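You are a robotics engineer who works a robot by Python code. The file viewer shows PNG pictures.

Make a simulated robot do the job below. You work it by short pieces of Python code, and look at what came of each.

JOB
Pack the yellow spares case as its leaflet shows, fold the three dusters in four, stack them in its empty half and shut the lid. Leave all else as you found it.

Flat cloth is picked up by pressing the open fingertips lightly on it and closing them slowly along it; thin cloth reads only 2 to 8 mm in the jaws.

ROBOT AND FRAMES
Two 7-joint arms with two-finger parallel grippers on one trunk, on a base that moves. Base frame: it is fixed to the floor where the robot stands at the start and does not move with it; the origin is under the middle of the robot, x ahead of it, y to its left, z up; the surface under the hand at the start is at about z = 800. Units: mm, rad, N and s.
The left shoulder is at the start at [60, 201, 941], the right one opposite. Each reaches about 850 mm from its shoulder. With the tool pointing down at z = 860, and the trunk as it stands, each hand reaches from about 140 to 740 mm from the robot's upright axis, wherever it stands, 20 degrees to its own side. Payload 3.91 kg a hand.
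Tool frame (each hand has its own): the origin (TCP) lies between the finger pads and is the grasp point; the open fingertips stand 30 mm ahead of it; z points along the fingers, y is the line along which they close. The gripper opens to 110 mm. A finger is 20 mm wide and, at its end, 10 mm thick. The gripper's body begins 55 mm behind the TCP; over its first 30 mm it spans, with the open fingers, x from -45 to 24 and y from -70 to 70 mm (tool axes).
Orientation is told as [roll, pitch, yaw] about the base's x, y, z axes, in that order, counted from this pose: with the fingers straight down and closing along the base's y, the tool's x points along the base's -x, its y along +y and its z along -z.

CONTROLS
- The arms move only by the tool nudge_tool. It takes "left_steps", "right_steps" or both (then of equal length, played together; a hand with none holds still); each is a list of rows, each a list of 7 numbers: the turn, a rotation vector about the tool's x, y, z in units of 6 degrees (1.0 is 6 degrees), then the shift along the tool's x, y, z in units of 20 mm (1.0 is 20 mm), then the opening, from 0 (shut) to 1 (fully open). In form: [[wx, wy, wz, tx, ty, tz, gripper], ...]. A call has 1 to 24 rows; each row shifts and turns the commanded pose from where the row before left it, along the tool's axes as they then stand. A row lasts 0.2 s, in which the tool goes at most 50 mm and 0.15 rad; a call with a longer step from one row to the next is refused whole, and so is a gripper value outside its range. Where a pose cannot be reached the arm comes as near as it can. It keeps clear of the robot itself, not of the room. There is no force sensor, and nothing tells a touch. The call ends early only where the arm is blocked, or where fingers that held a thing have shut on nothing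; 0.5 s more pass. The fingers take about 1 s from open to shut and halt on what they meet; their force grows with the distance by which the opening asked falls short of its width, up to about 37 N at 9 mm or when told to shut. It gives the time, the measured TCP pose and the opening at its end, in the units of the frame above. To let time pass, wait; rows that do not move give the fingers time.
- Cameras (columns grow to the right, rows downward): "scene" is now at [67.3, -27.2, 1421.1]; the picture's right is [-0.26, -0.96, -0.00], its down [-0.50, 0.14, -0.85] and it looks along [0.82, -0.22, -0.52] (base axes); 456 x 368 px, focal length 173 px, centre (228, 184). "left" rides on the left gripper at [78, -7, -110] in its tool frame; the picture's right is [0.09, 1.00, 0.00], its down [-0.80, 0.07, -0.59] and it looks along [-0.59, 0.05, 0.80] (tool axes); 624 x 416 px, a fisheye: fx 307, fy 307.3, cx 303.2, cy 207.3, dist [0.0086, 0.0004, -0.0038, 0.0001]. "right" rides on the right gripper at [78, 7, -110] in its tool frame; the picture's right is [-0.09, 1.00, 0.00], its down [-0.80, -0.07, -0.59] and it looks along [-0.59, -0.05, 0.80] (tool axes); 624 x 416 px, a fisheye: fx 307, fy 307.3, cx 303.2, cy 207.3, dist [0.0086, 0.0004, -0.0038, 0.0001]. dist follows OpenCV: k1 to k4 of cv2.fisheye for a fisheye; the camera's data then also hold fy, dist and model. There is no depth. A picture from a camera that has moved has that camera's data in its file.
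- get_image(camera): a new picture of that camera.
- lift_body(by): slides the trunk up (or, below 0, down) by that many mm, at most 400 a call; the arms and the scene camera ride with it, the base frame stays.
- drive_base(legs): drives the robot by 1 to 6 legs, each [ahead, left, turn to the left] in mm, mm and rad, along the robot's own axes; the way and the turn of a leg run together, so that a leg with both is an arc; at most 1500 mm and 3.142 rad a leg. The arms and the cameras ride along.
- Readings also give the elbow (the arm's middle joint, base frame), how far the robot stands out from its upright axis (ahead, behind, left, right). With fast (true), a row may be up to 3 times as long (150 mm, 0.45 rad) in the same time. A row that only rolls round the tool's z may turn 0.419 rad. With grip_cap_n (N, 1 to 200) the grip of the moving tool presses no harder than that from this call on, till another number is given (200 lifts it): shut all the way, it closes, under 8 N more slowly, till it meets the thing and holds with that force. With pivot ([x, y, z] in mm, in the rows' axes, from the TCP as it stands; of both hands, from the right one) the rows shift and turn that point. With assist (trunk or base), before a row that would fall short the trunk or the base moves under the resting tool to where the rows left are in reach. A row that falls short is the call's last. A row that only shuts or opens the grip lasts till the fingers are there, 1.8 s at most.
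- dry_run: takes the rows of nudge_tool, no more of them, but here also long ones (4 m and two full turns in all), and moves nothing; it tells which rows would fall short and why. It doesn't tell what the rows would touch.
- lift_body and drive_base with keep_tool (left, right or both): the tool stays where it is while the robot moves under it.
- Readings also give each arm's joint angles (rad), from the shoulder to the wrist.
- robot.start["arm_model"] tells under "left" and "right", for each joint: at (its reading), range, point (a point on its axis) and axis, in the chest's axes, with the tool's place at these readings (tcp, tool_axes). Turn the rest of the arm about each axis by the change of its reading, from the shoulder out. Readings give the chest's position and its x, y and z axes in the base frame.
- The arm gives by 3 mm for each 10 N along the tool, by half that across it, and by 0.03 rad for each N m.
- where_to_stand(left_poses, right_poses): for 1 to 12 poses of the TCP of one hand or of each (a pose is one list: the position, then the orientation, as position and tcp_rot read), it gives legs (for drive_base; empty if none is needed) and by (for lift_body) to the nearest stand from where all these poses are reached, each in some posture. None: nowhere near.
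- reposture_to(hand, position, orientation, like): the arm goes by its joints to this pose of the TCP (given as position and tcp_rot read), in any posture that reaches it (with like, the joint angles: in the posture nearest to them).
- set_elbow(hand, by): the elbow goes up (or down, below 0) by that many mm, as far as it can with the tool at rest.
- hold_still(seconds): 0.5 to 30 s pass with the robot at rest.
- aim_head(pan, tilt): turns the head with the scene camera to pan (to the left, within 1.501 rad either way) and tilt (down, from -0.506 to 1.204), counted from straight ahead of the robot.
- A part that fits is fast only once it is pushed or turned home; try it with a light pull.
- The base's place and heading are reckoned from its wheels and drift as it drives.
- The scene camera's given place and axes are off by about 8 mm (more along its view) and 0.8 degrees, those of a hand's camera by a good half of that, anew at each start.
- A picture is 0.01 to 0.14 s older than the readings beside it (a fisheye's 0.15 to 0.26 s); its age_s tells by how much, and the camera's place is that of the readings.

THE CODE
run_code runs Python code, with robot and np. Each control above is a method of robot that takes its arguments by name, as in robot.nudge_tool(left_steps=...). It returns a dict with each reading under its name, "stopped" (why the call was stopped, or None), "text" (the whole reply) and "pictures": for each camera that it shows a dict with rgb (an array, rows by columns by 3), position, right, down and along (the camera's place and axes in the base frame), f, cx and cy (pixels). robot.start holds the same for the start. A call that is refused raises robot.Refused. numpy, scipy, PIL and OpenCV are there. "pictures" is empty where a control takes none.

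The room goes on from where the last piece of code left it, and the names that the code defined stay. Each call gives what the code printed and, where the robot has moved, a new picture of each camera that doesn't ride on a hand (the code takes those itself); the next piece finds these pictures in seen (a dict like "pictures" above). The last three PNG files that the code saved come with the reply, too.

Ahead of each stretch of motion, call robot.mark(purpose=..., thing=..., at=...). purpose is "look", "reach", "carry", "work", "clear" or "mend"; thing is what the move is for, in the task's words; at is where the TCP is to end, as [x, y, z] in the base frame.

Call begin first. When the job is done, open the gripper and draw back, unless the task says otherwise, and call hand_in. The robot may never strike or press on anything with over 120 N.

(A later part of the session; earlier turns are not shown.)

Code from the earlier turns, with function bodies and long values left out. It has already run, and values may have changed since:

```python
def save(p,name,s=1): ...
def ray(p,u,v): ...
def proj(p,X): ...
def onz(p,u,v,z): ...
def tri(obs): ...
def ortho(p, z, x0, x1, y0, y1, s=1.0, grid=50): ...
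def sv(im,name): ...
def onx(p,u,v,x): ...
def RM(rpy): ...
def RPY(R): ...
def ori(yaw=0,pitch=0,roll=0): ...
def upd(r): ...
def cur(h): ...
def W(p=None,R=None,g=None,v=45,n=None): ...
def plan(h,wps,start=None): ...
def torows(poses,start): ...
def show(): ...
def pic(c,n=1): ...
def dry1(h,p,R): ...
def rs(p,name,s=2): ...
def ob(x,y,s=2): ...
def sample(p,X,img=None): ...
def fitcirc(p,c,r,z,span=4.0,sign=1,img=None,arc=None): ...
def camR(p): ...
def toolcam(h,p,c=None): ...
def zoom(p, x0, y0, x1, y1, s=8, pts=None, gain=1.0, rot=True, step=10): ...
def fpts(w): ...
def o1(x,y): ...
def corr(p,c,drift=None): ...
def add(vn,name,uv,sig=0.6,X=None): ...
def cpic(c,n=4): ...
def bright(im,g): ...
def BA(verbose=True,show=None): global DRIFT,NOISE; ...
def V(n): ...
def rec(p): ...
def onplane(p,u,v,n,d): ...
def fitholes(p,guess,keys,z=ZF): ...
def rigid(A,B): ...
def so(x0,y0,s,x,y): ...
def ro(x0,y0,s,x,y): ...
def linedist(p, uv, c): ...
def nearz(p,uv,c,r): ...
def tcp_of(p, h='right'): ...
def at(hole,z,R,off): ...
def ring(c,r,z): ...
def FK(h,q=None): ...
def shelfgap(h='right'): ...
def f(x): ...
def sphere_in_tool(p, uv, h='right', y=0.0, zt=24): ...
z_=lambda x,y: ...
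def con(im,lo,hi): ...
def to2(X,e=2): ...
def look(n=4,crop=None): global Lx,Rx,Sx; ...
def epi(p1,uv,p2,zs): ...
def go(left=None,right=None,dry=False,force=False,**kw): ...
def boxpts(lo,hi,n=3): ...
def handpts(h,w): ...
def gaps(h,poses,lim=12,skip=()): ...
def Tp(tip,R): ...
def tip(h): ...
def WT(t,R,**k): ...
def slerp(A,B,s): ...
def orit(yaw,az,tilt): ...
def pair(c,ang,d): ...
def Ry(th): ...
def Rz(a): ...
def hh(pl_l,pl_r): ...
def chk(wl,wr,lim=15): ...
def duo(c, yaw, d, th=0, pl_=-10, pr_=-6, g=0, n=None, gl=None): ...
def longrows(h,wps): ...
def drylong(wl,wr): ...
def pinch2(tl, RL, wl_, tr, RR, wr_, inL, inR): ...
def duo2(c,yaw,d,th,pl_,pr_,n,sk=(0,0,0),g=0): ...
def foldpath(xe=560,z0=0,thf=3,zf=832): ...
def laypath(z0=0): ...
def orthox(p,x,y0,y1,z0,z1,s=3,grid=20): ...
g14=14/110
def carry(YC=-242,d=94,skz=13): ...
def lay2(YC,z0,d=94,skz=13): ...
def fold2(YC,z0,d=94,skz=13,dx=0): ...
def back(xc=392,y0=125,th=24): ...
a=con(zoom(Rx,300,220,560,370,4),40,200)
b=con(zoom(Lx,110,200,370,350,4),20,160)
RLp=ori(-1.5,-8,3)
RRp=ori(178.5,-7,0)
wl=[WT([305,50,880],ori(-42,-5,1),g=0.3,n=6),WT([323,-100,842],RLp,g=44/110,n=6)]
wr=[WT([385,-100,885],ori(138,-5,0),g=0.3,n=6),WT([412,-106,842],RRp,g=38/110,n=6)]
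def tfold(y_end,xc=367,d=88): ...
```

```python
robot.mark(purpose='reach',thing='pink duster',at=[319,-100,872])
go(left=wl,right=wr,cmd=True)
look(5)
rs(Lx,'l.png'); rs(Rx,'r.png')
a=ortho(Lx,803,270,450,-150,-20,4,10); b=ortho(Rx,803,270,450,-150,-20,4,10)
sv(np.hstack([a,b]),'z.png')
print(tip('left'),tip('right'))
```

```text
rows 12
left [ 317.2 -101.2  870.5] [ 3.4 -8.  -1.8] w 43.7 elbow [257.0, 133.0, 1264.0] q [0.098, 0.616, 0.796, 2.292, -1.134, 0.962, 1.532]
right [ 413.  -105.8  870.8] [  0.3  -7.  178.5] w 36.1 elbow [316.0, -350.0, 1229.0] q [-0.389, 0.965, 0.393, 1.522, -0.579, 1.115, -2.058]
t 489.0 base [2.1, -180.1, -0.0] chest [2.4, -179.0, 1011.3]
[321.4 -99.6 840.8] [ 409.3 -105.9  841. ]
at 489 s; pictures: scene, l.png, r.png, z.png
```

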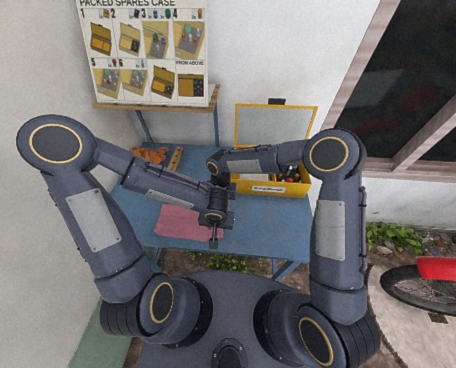

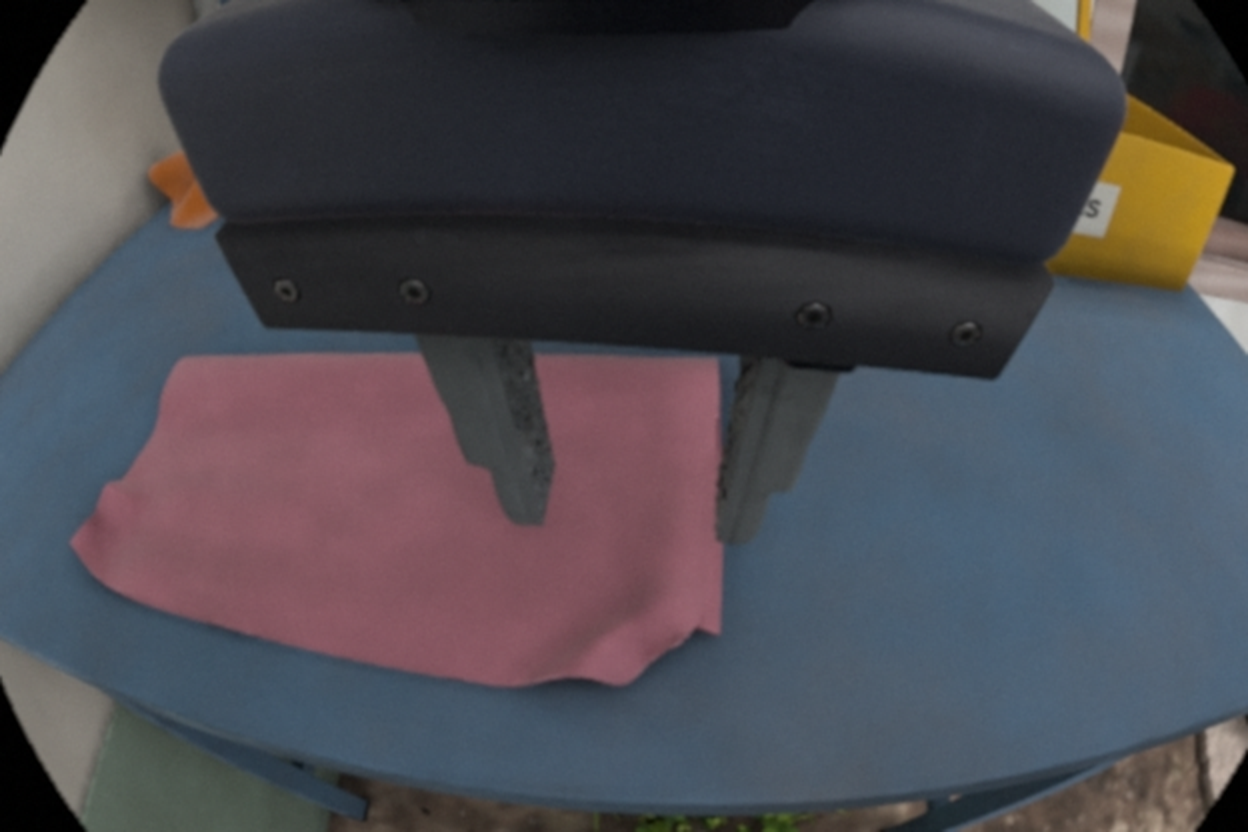

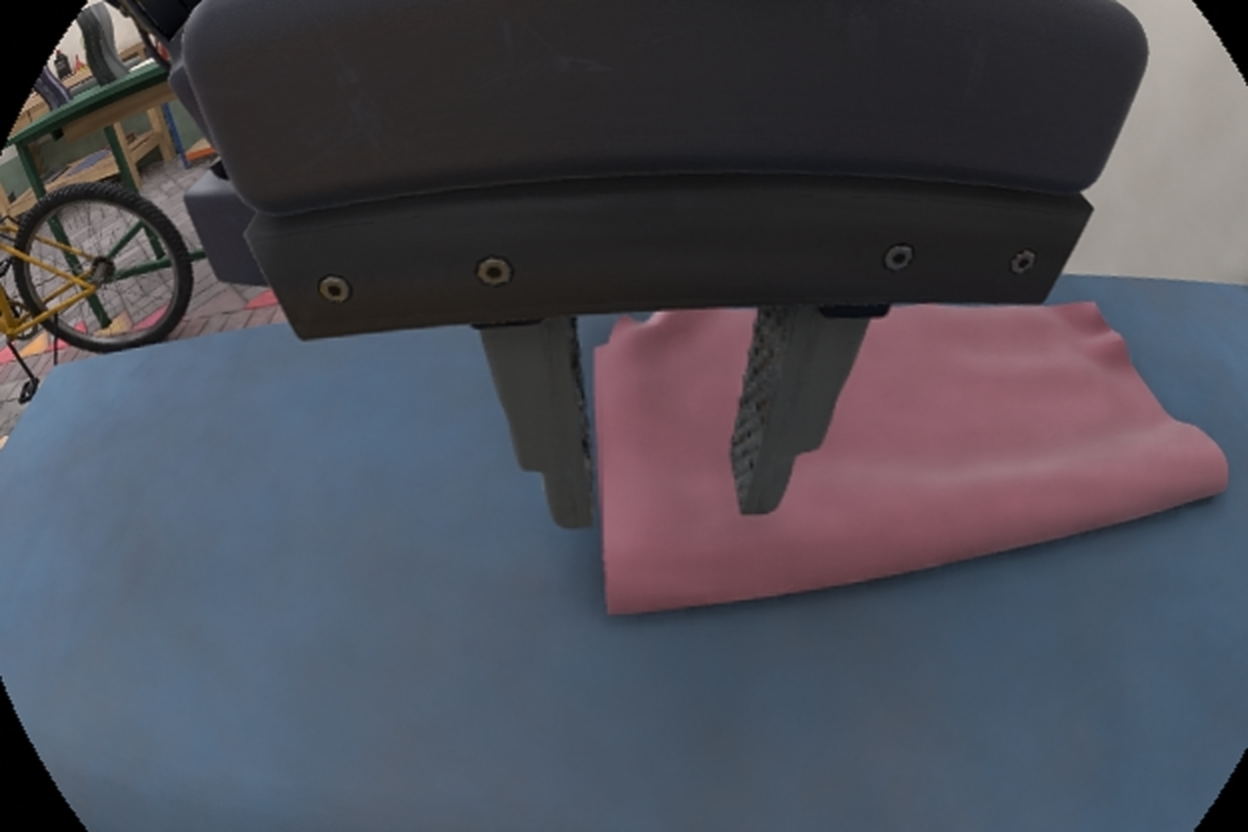

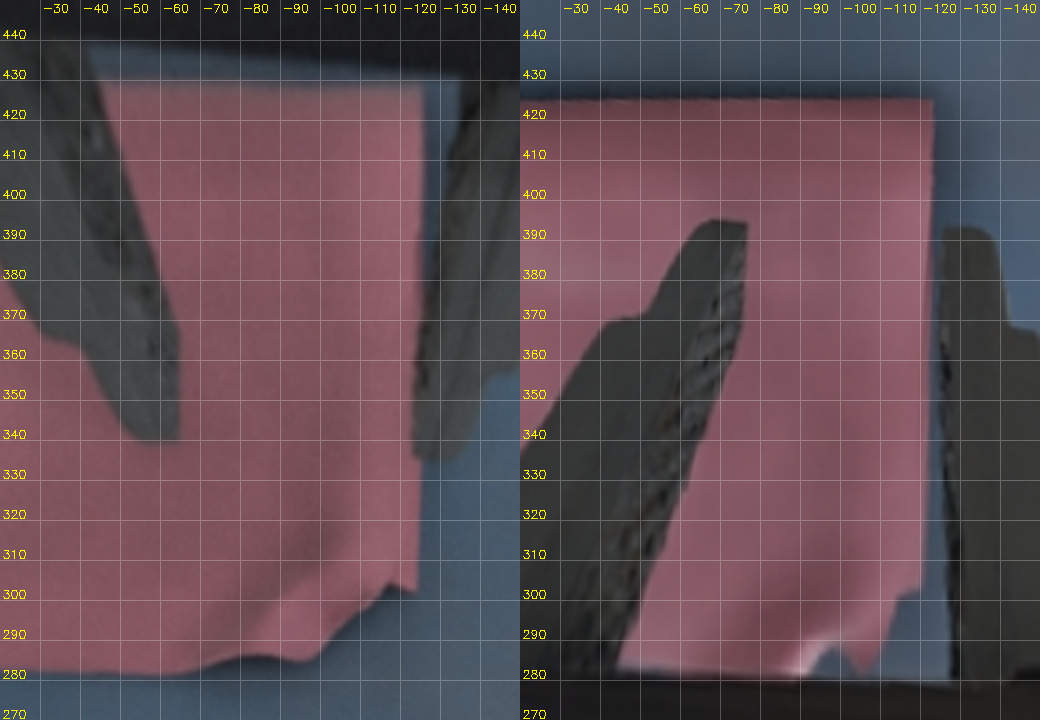

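```python
inv=Rz(-1.5)@np.array([0,1.,0])
tl=np.array([325,-105.5,800.2]); tr=np.array([413,-107.5,800.0])
L,R_,el,er=pinch2(tl,RLp,44,tr,RRp,38,inv,inv)
L=[WT(tl+[0,0,18],RLp,g=44/110,n=2)]+L; R_=[WT(tr+[0,0,18],RRp,g=38/110,n=2)]+R_
chk(L,R_,20)
robot.mark(purpose='reach',thing='pink duster',at=[321,-88,830])
go(left=L,right=R_,cmd=True)
look(4)
rs(Lx,'l.png'); rs(Rx,'r.png')
print(tip('left'),tip('right'),el,er)
```

```text
n 15 15 L {} R {('cam', 'caseF'): (16.1, 5), ('cam', 'caseL'): (16.1, 5)} hands (20.7, 10)
rows 15
left [319.6 -89.8 832.6] [ 3.2 -8.3 -2. ] w 9.9 elbow [278.0, 127.0, 1249.0] q [0.091, 0.695, 0.672, 2.328, -1.314, 0.874, 1.627]
right [415.  -92.  832.1] [ -0.2  -7.1 178.7] w 4.2 elbow [331.0, -332.0, 1206.0] q [-0.398, 1.063, 0.37, 1.492, -0.611, 1.045, -2.04]
t 492.1 base [2.1, -180.1, -0.0] chest [1.5, -179.5, 1011.5]
[324.  -88.3 803. ] [411.3 -91.8 802.3] [325.5 -86.5 800.2] [413.4 -91.5 800. ]
at 492 s; pictures: scene, l.png, r.png
```

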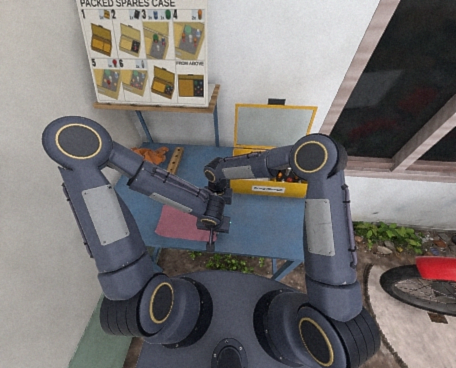

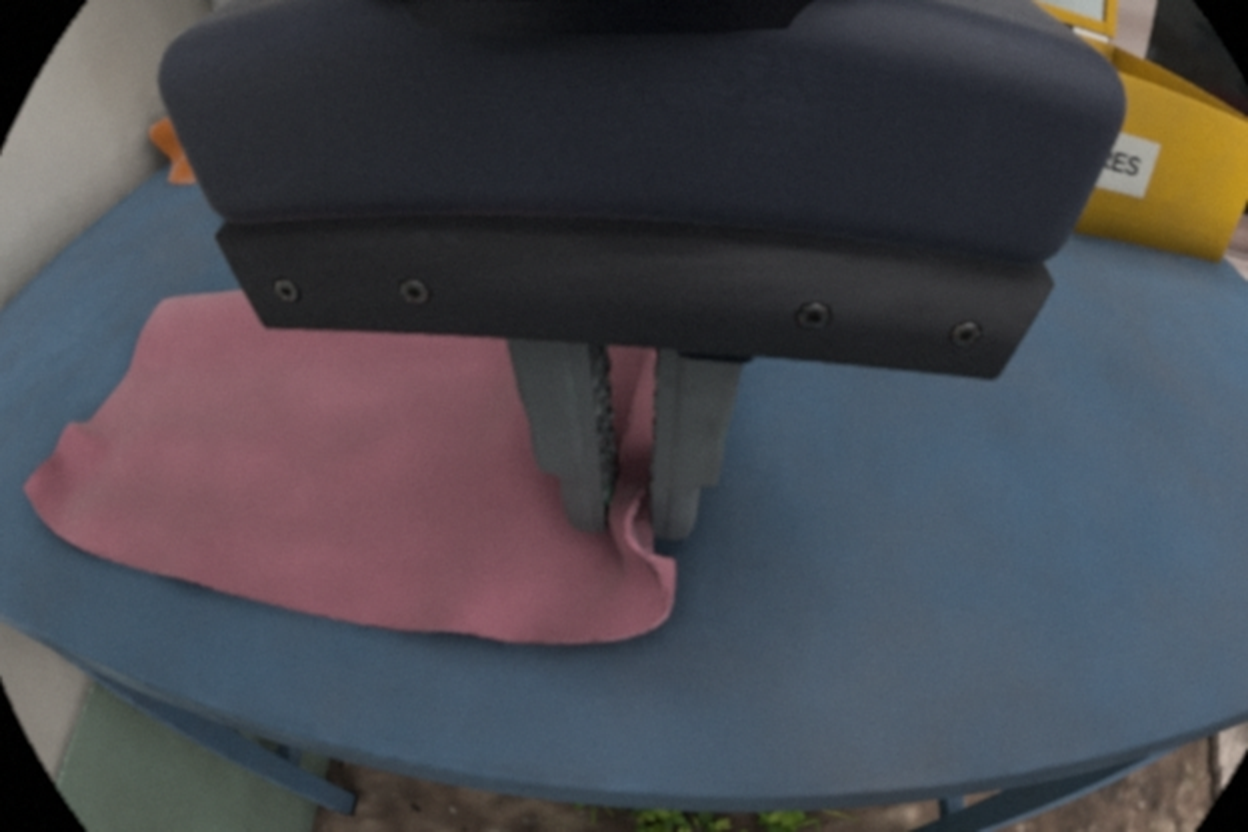

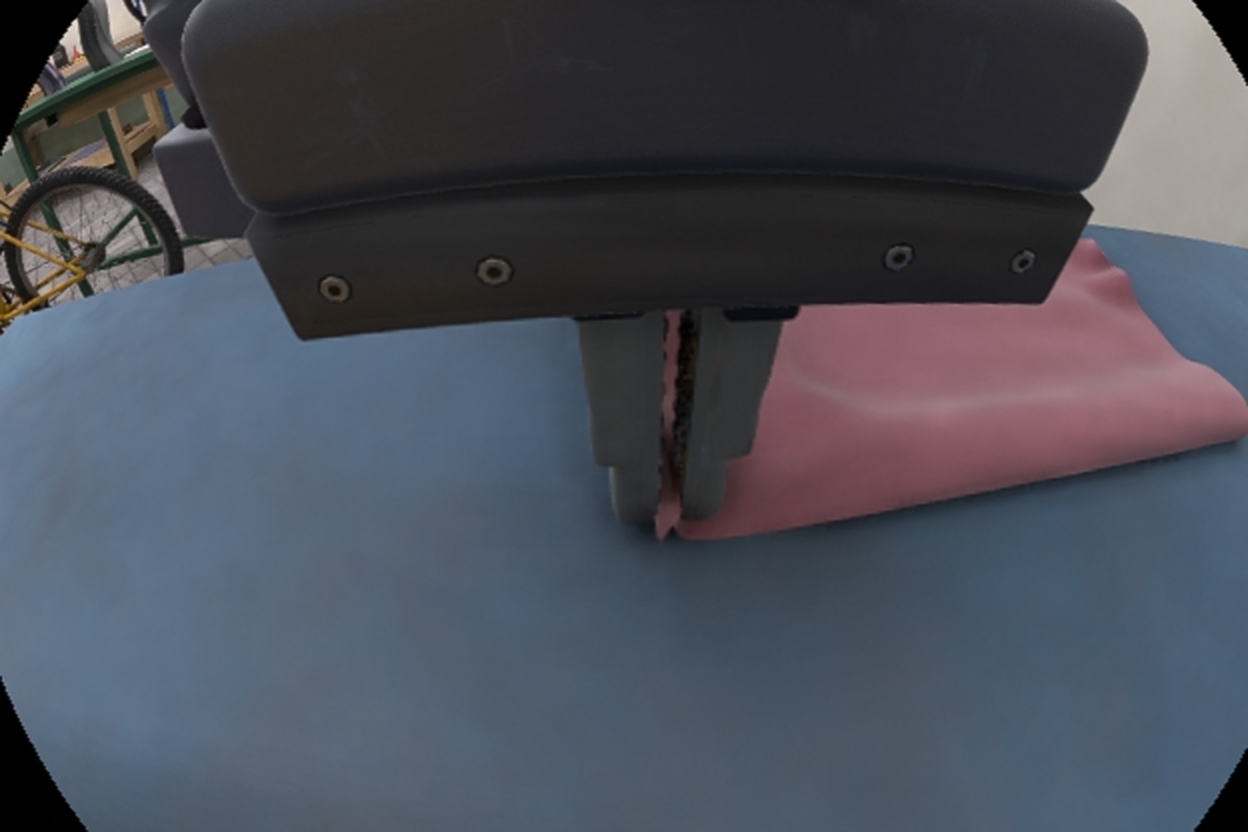

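```python
xc=369; d=88
def TF(y,z,th,n=2,sk=(0,-5,0),g=0,pl_=-8,pr_=-7): return duo2([xc+(y+90)*0.026,y,z],-1.5,d,th,pl_,pr_,n,sk,g=g)
P=[TF(-96,825,3,2,(0,-3,0)),TF(-122,850,8,2,(0,-3,1)),TF(-135,862,9,2,(0,-3,2))]
wl=[p[0] for p in P]; wr=[p[1] for p in P]
chk(wl,wr,20)
robot.mark(purpose='work',thing='pink duster',at=[320,-138,890])
go(left=wl,right=wr,cmd=True)
look(5)
rs(Lx,'l.png'); rs(Rx,'r.png'); sv(ortho(Sx,803,250,480,-180,170,3,20),'s.png')
print(tip('left'),tip('right'))
```

```text
n 6 6 L {} R {} hands (21.0, 0)
rows 6
left [ 317.6 -136.4  888.9] [ 9.2 -8.  -3.1] w 9.5 elbow [275.0, 91.0, 1264.0] q [-0.093, 0.684, 0.784, 2.173, -1.056, 1.133, 1.571]
right [ 413.5 -142.3  891.8] [ -8.8  -7.3 179.6] w 4.2 elbow [303.0, -413.0, 1243.0] q [-0.208, 0.829, 0.478, 1.662, -0.527, 1.007, -2.176]
t 493.9 base [2.1, -180.1, -0.0] chest [2.3, -179.2, 1010.7]
[ 322.  -131.8  859.6] [ 409.8 -137.7  862.4]
at 494 s; pictures: scene, l.png, r.png, s.png
```

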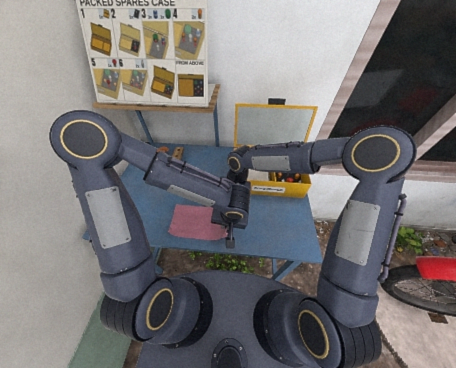

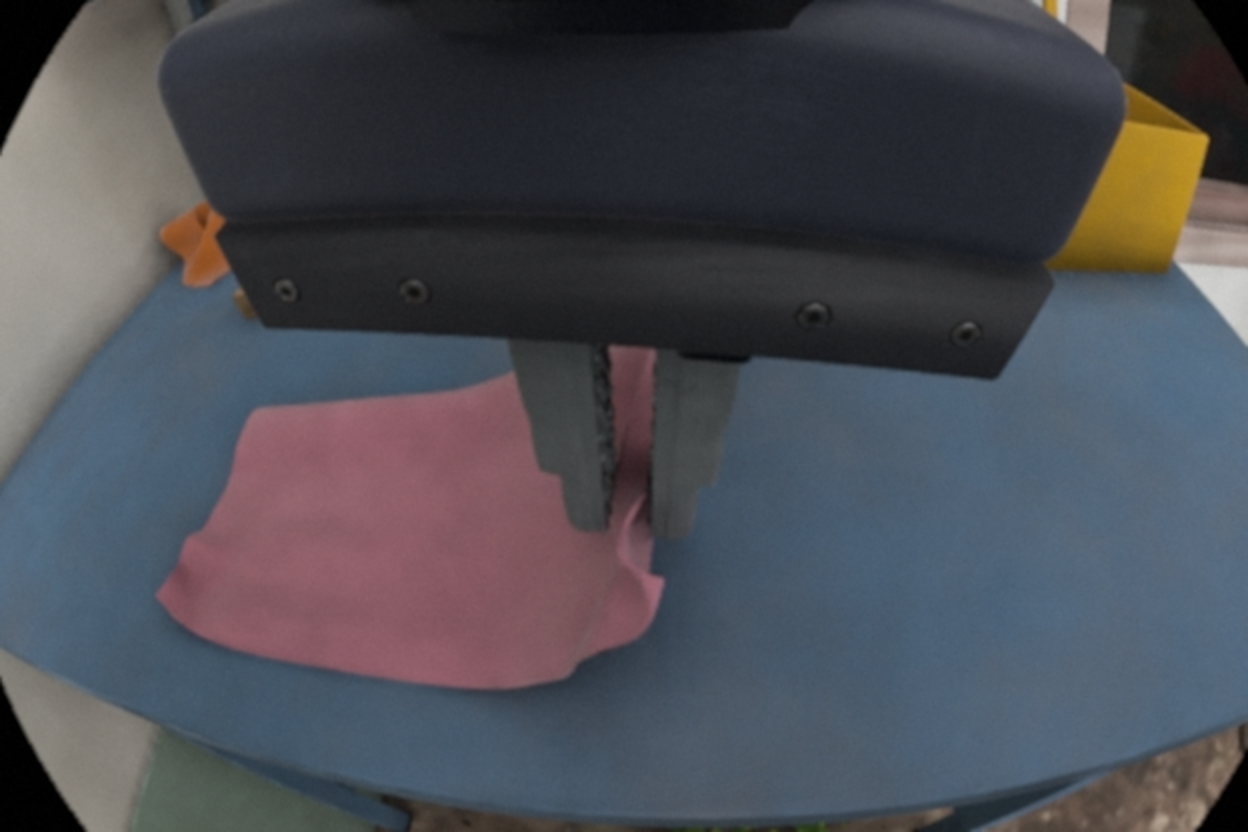

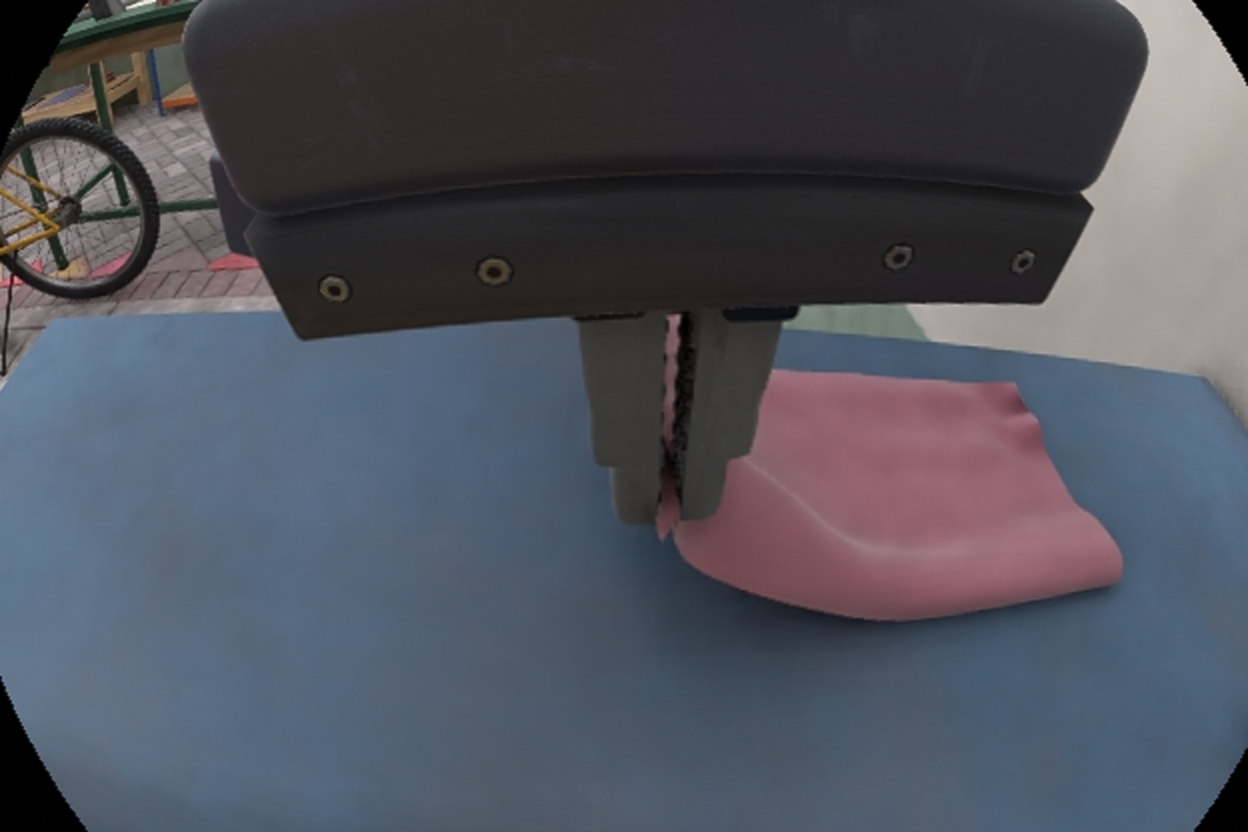

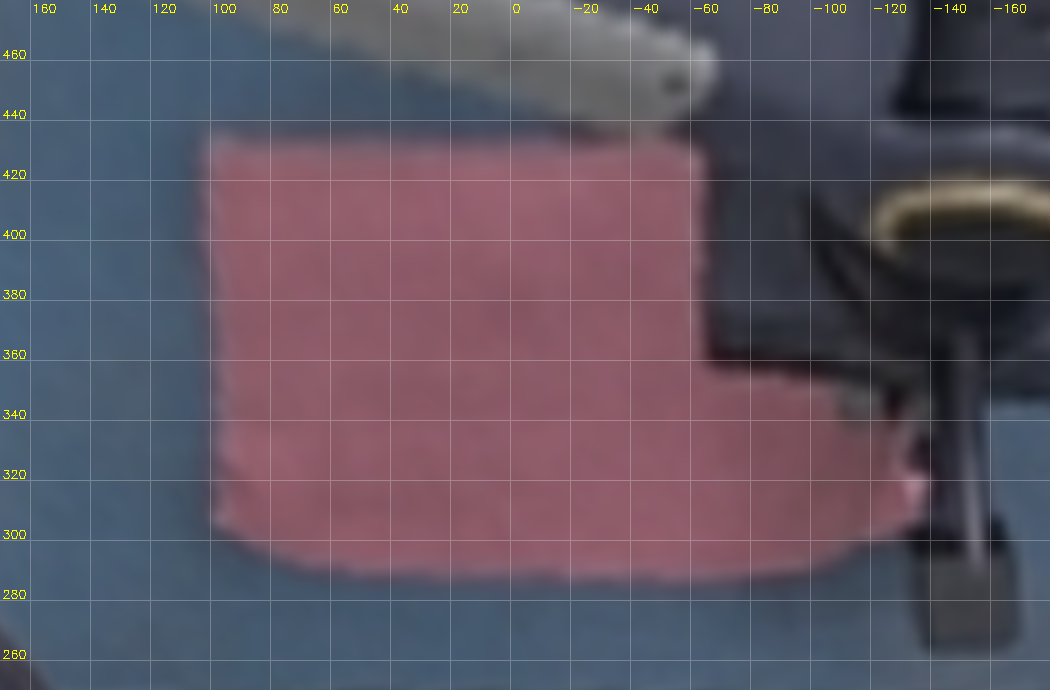

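```python
xc=371
P=[TF(-94,878,6,2,(0,-4,4)),TF(-44,890,0,2,(0,-1,6)),TF(-9,890,-6,1,(0,2,6)),TF(12,883,-10,1,(0,4,5)),TF(28,865,-14,1,(0,5,3)),TF(45,841,-17,2,(0,6,1)),TF(55,823,-18,2,(0,6,0))]
wl=[p[0] for p in P]; wr=[p[1] for p in P]
chk(wl,wr,20)
robot.mark(purpose='work',thing='pink duster',at=[326,62,851])
go(left=wl,right=wr,cmd=True)
look(5)
rs(Lx,'l.png'); rs(Rx,'r.png')
sv(np.vstack([ortho(Rx,805,380,450,-70,130,5,10),ortho(Lx,805,270,345,-70,130,5,10)]),'o.png')
print(tip('left'),tip('right'))
```

```text
n 11 11 L {} R {} hands (21.5, 6)
rows 11
left [325.1  63.8 850.1] [-18.1  -7.7   0.8] w 9.5 elbow [111.0, 231.0, 1272.0] q [1.152, 0.358, 0.902, 2.328, -0.579, 0.513, 0.171]
right [420.6  67.7 850.3] [ 18.1  -6.8 176.4] w 4.2 elbow [282.0, -136.0, 1077.0] q [-0.855, 1.641, 0.328, 0.346, -0.6, 1.801, -2.086]
t 496.7 base [2.1, -180.1, -0.0] chest [2.0, -177.5, 1011.5]
[329.   54.5 821.8] [416.6  58.6 822. ]
at 497 s; pictures: scene, l.png, r.png, o.png
```

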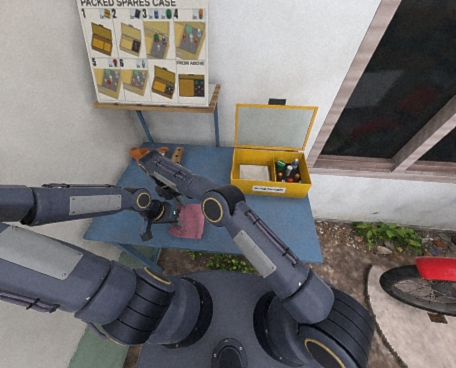

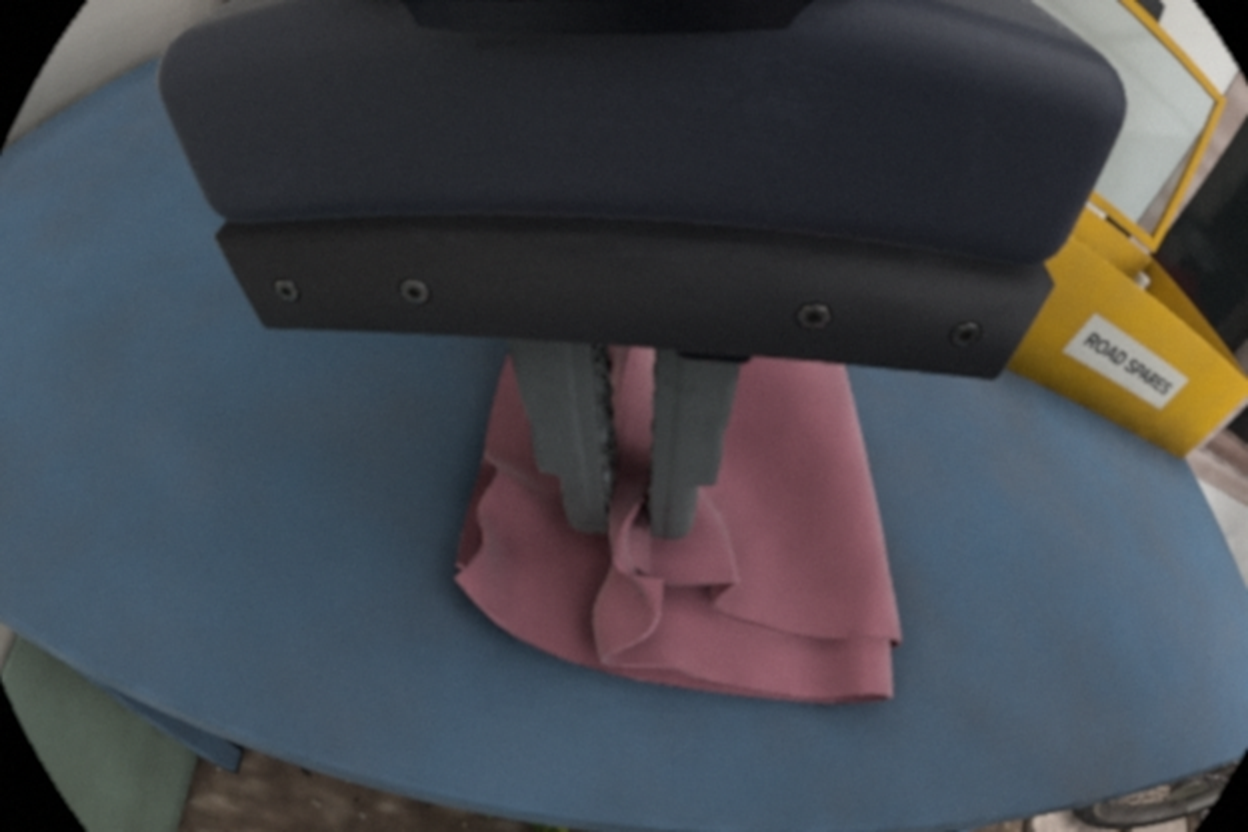

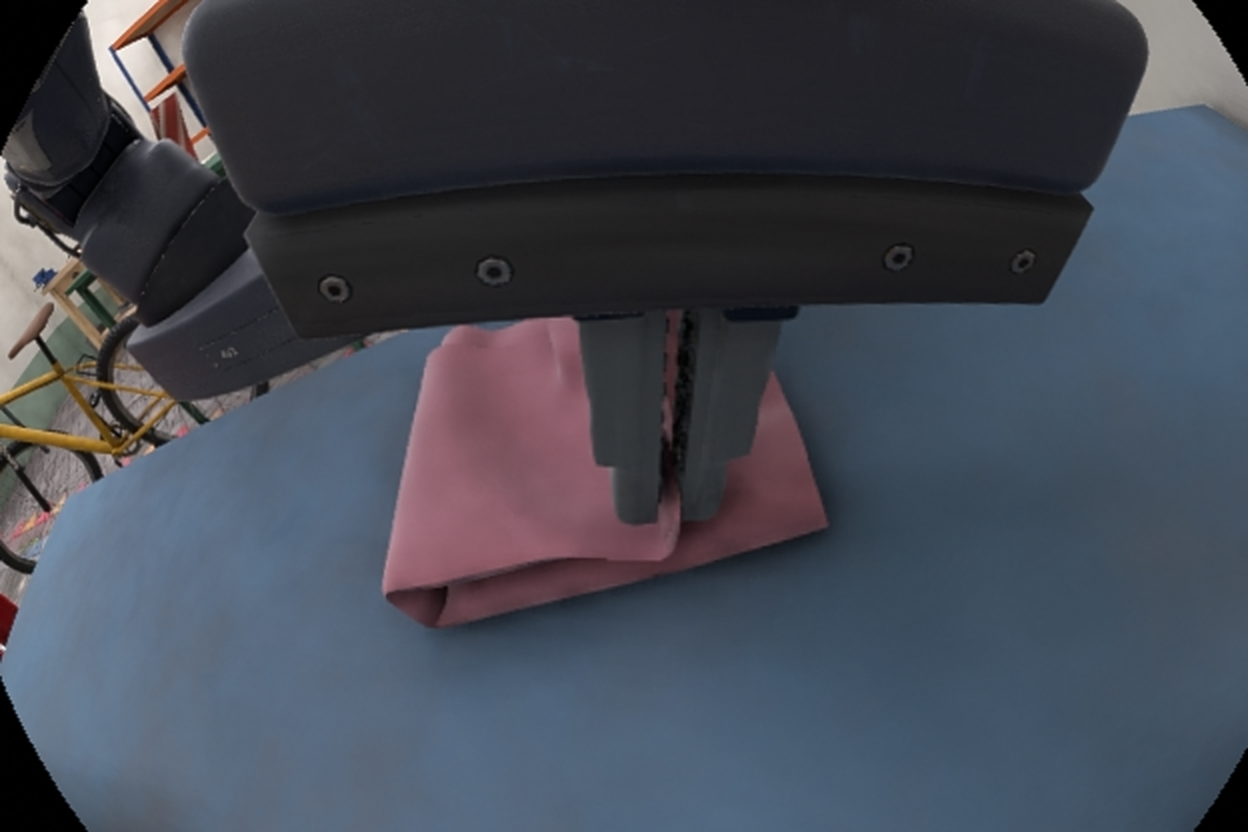

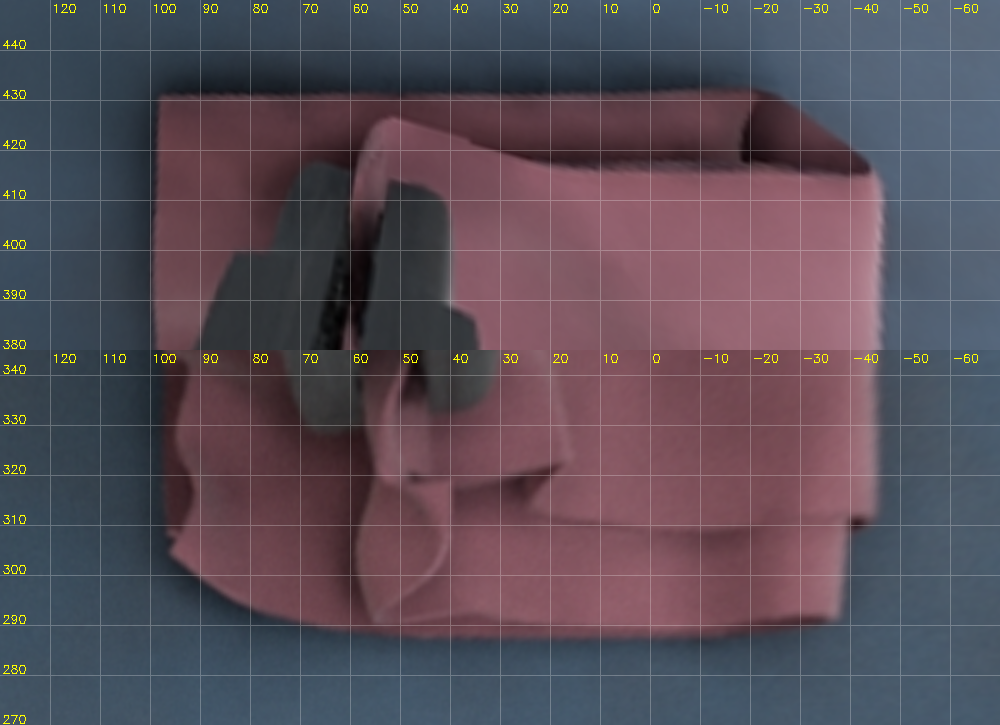

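```python
g18=18/110
P=[TF(55,823,-18,1,(0,6,0),g=g18),TF(55,823,-18,1,(0,6,0),g=g18),TF(76,819,-10,2,(0,6,0),g=g18),TF(104,818,0,3,(0,3,0),g=g18),TF(106,850,6,2,(0,0,0),g=0.25)]
wl=[p[0] for p in P]; wr=[p[1] for p in P]
chk(wl,wr,20)
robot.mark(purpose='clear',thing='pink duster',at=[328,103,880])
go(left=wl,right=wr,cmd=True)
look(5)
rs(Lx,'l.png'); rs(Rx,'r.png')
sv(np.hstack([ortho(Lx,808,270,450,-70,130,4,10),ortho(Rx,808,270,450,-70,130,4,10)]),'o.png')
print(tip('left'),tip('right'))
```

```text
n 9 9 L {} R {} hands (21.0, 8)
rows 9
left [327.  105.7 878.5] [ 6.2 -7.9 -2.7] w 27.7 elbow [104.0, 174.0, 1310.0] q [0.784, 0.175, 0.681, 2.347, -0.955, 0.677, 0.592]
right [421.7 102.3 878.1] [ -6.   -7.3 179.2] w 27.0 elbow [311.0, -196.0, 1141.0] q [-0.721, 1.401, 0.449, 0.749, -0.515, 1.34, -2.04]
t 499.4 base [2.1, -180.1, -0.0] chest [2.0, -177.8, 1011.4]
[331.3 108.7 849. ] [418.  105.5 848.5]
at 499 s; pictures: scene, l.png, r.png, o.png
```

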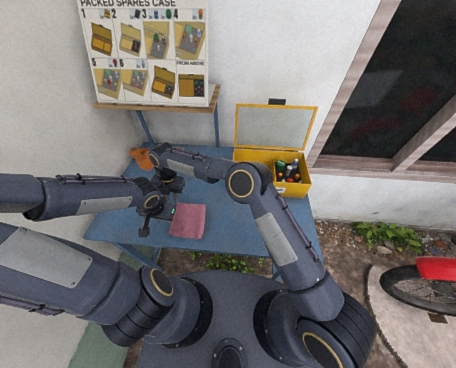

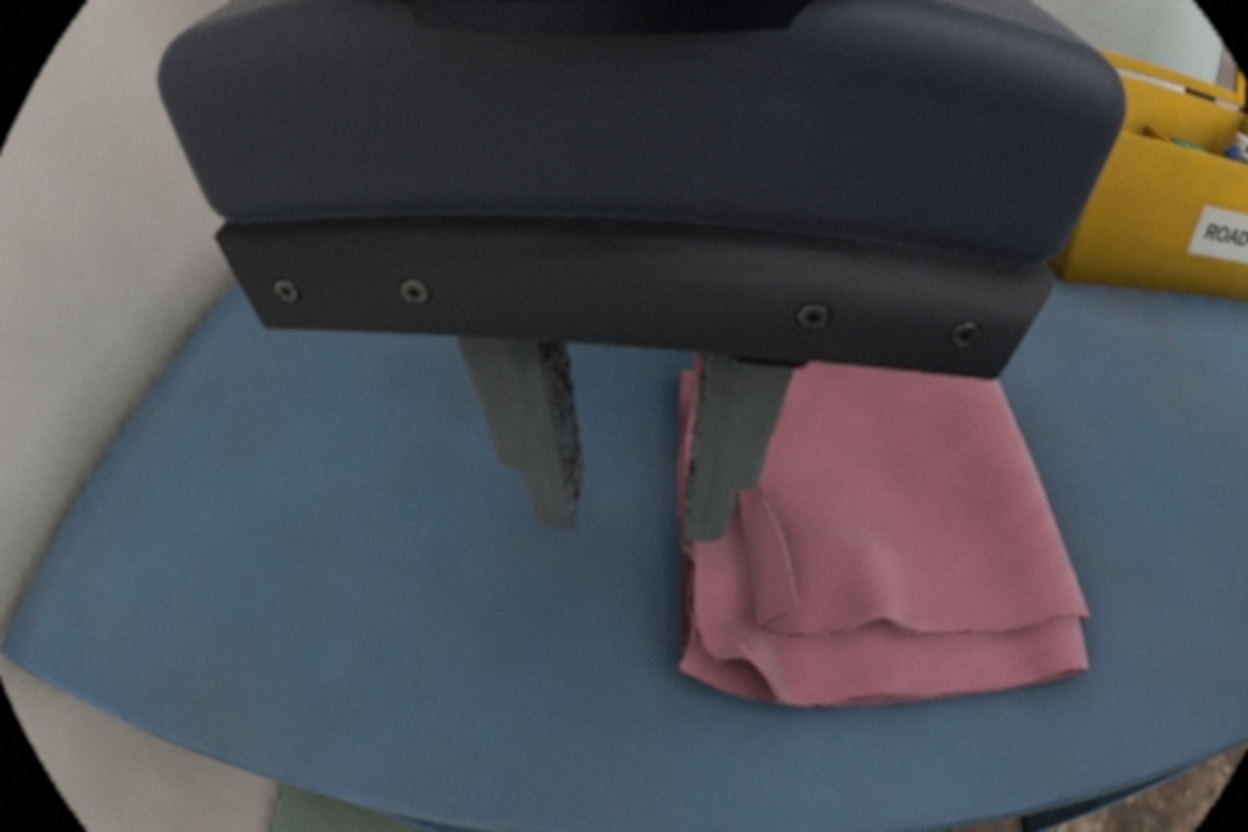

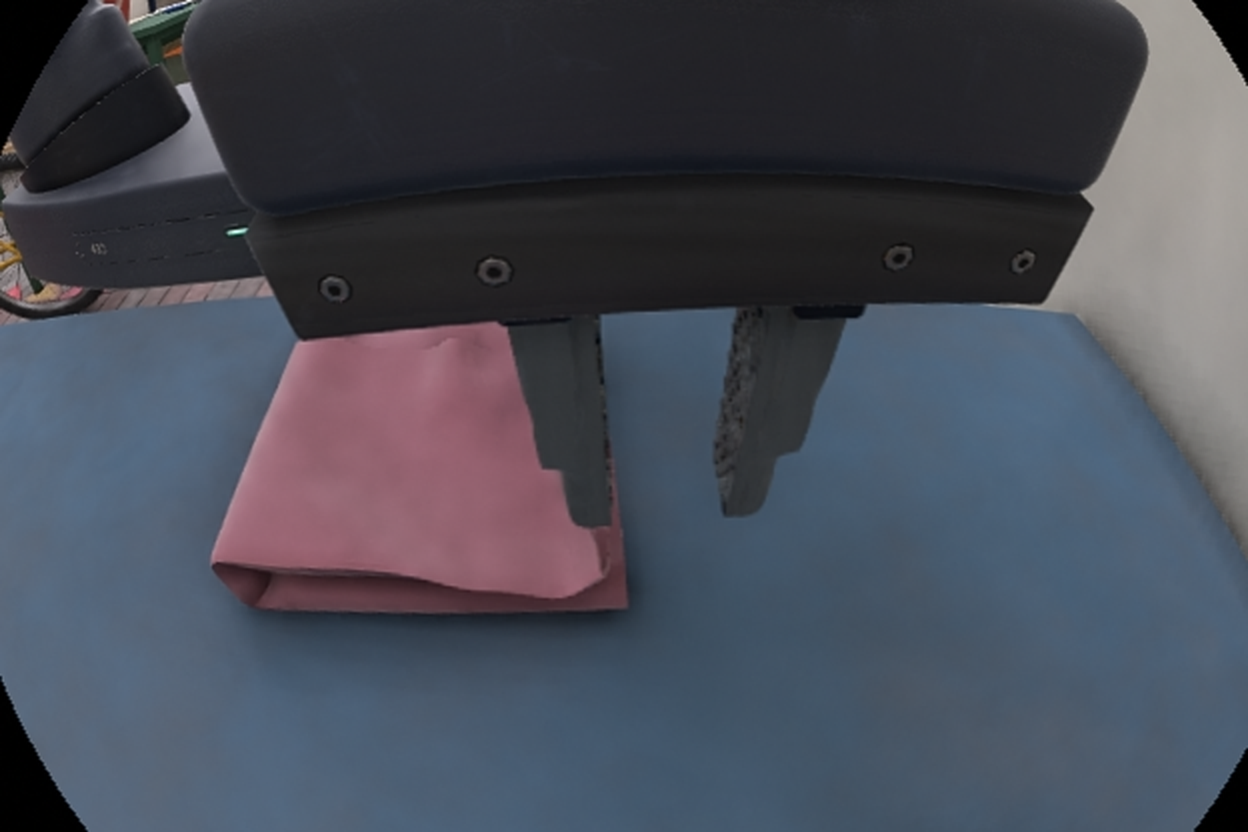

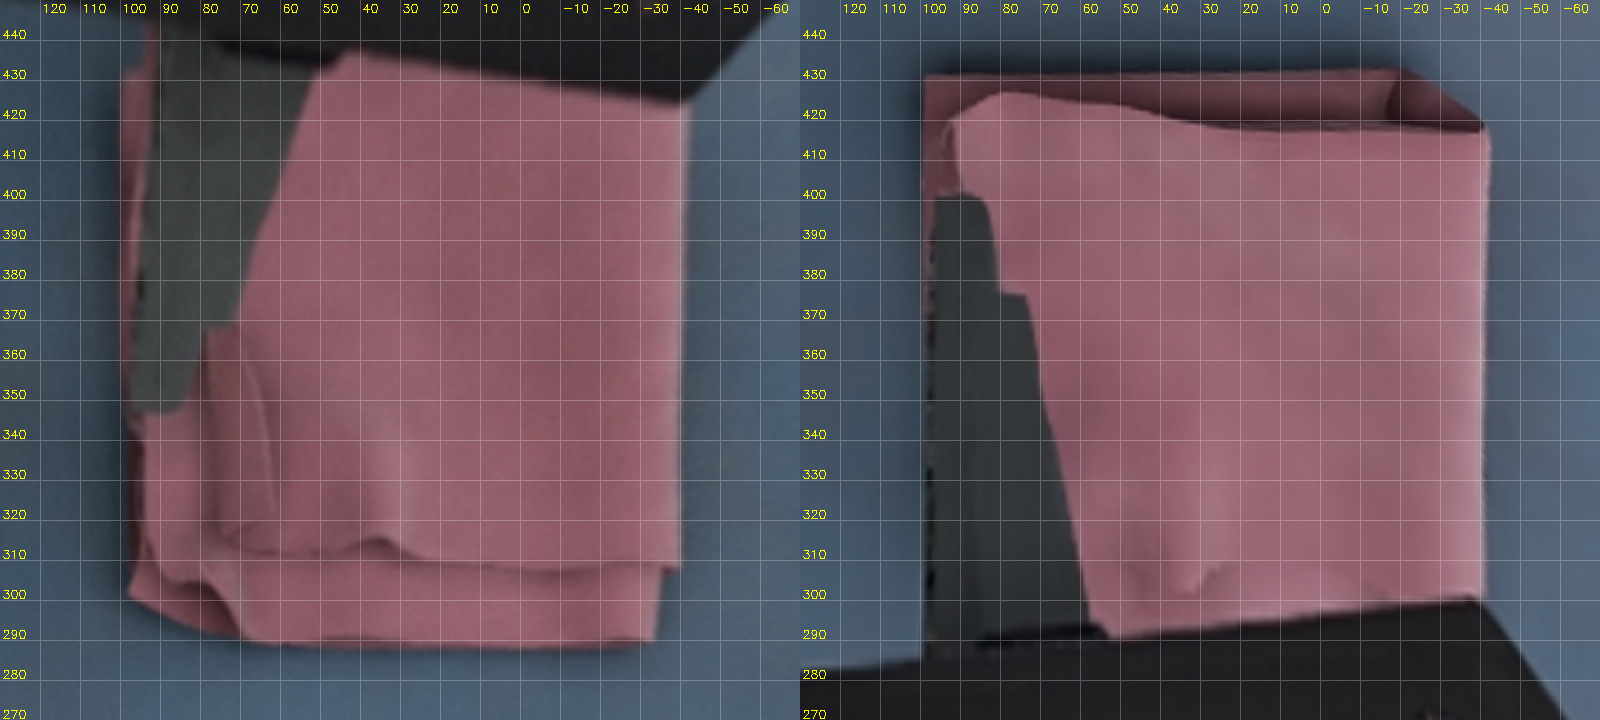

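```python
a=con(zoom(Lx,325,220,475,365,8),30,150)
sv(a,'z.png'); sv(con(zoom(Sx,160,195,215,245,16,rot=False),30,190),'s.png')
```

```text
at 499 s; pictures: z.png, s.png
```

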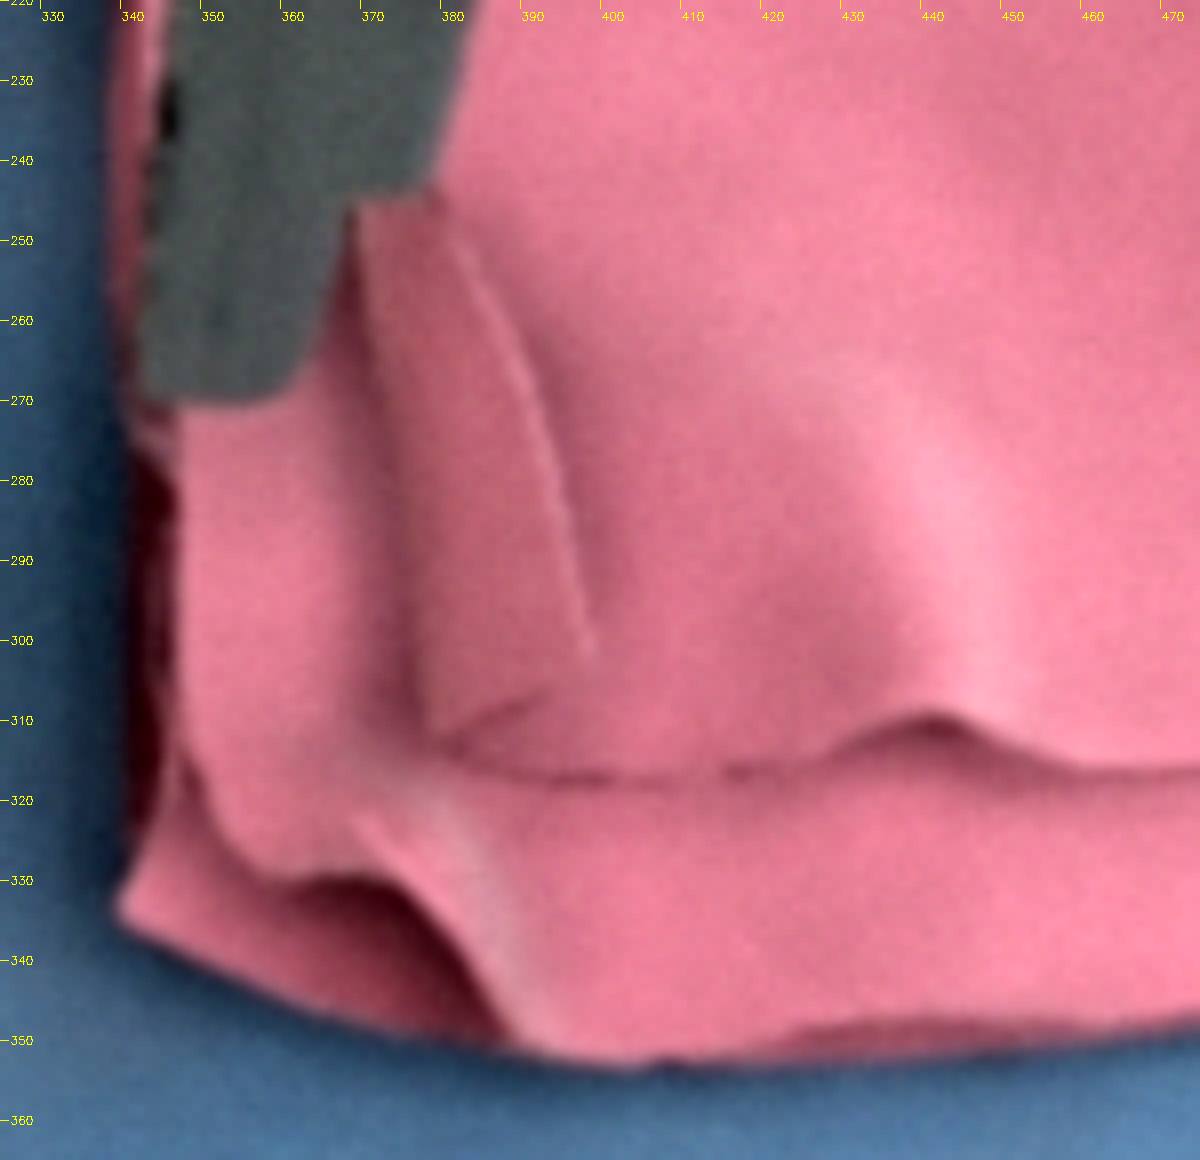

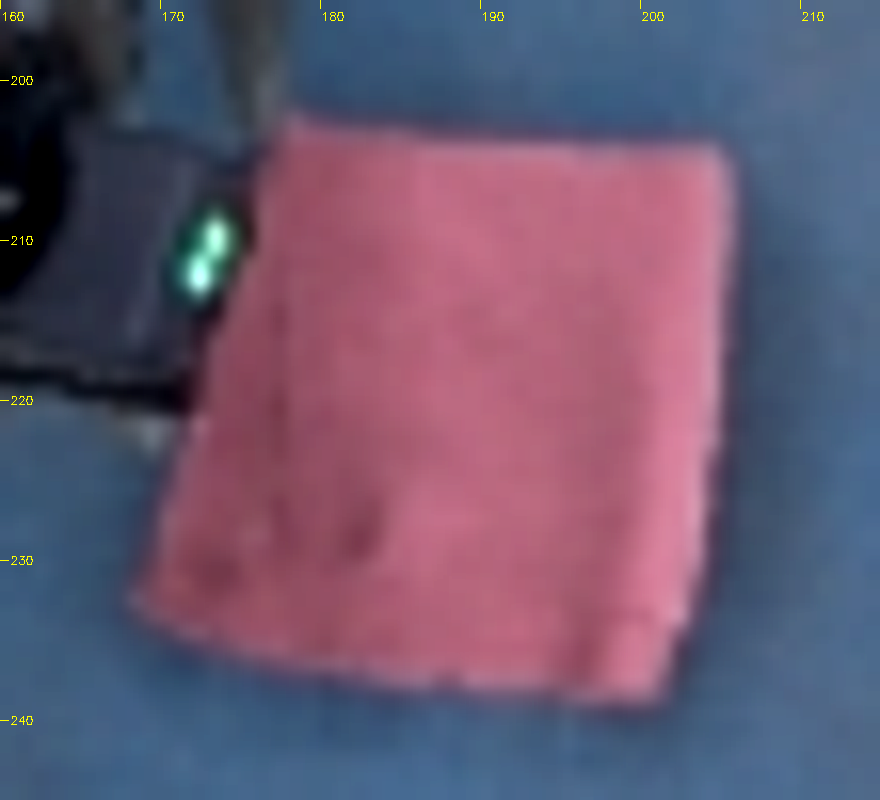

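```python
RLs=ori(-1,-7,0)
wl=[WT([333,60,840],RLs,g=0.05,n=2),WT([333,43,815],RLs,g=0,n=2),WT([333,46,810.5],RLs,g=0,n=1),WT([333,72,809.5],RLs,g=0,n=3),WT([333,98,809],RLs,g=0,n=3),WT([331,98,835],RLs,g=0.1,n=2),WT([326,-20,848],ori(-0.5,-8,3),g=40/110,n=4)]
RRp=ori(179.5,-7,0)
wr=[WT([422,60,852],RRp,g=0.3,n=2),WT([422,20,852],RRp,g=40/110,n=2),WT([421,-5,852],RRp,g=40/110,n=1),WT([420,-20,852],RRp,g=40/110,n=3),WT([420,-20,852],RRp,g=40/110,n=3),WT([420,-20,852],RRp,g=40/110,n=2),WT([417,-20,850],RRp,g=40/110,n=4)]
chk(wl,wr,20)
robot.mark(purpose='work',thing='pink duster',at=[329,98,839])
go(left=wl[:6],right=wr[:6],cmd=True,quiet=True)
robot.mark(purpose='reach',thing='pink duster',at=[322,-21,878])
go(left=wl[6:],right=wr[6:],cmd=True)
look(5)
rs(Lx,'l.png'); rs(Rx,'r.png')
sv(np.hstack([ortho(Lx,808,270,450,-70,130,4,10),ortho(Rx,808,270,450,-70,130,4,10)]),'o.png')
print(tip('left'),tip('right'))
```

```text
n 17 17 L {} R {} hands (20.5, 0)
rows 4
left [319.8 -20.  876.3] [ 3.3 -8.1 -0.8] w 39.9 elbow [181.0, 171.0, 1290.0] q [0.367, 0.384, 0.766, 2.379, -1.058, 0.824, 1.215]
right [418.2 -19.3 878.6] [  0.   -7.1 179.6] w 40.3 elbow [321.0, -283.0, 1200.0] q [-0.545, 1.133, 0.405, 1.23, -0.552, 1.237, -2.035]
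t 503.9 base [2.1, -180.1, -0.0] chest [2.2, -178.5, 1011.2]
[324.  -18.3 846.6] [414.5 -19.3 848.8]
at 504 s; pictures: scene, l.png, r.png, o.png
```

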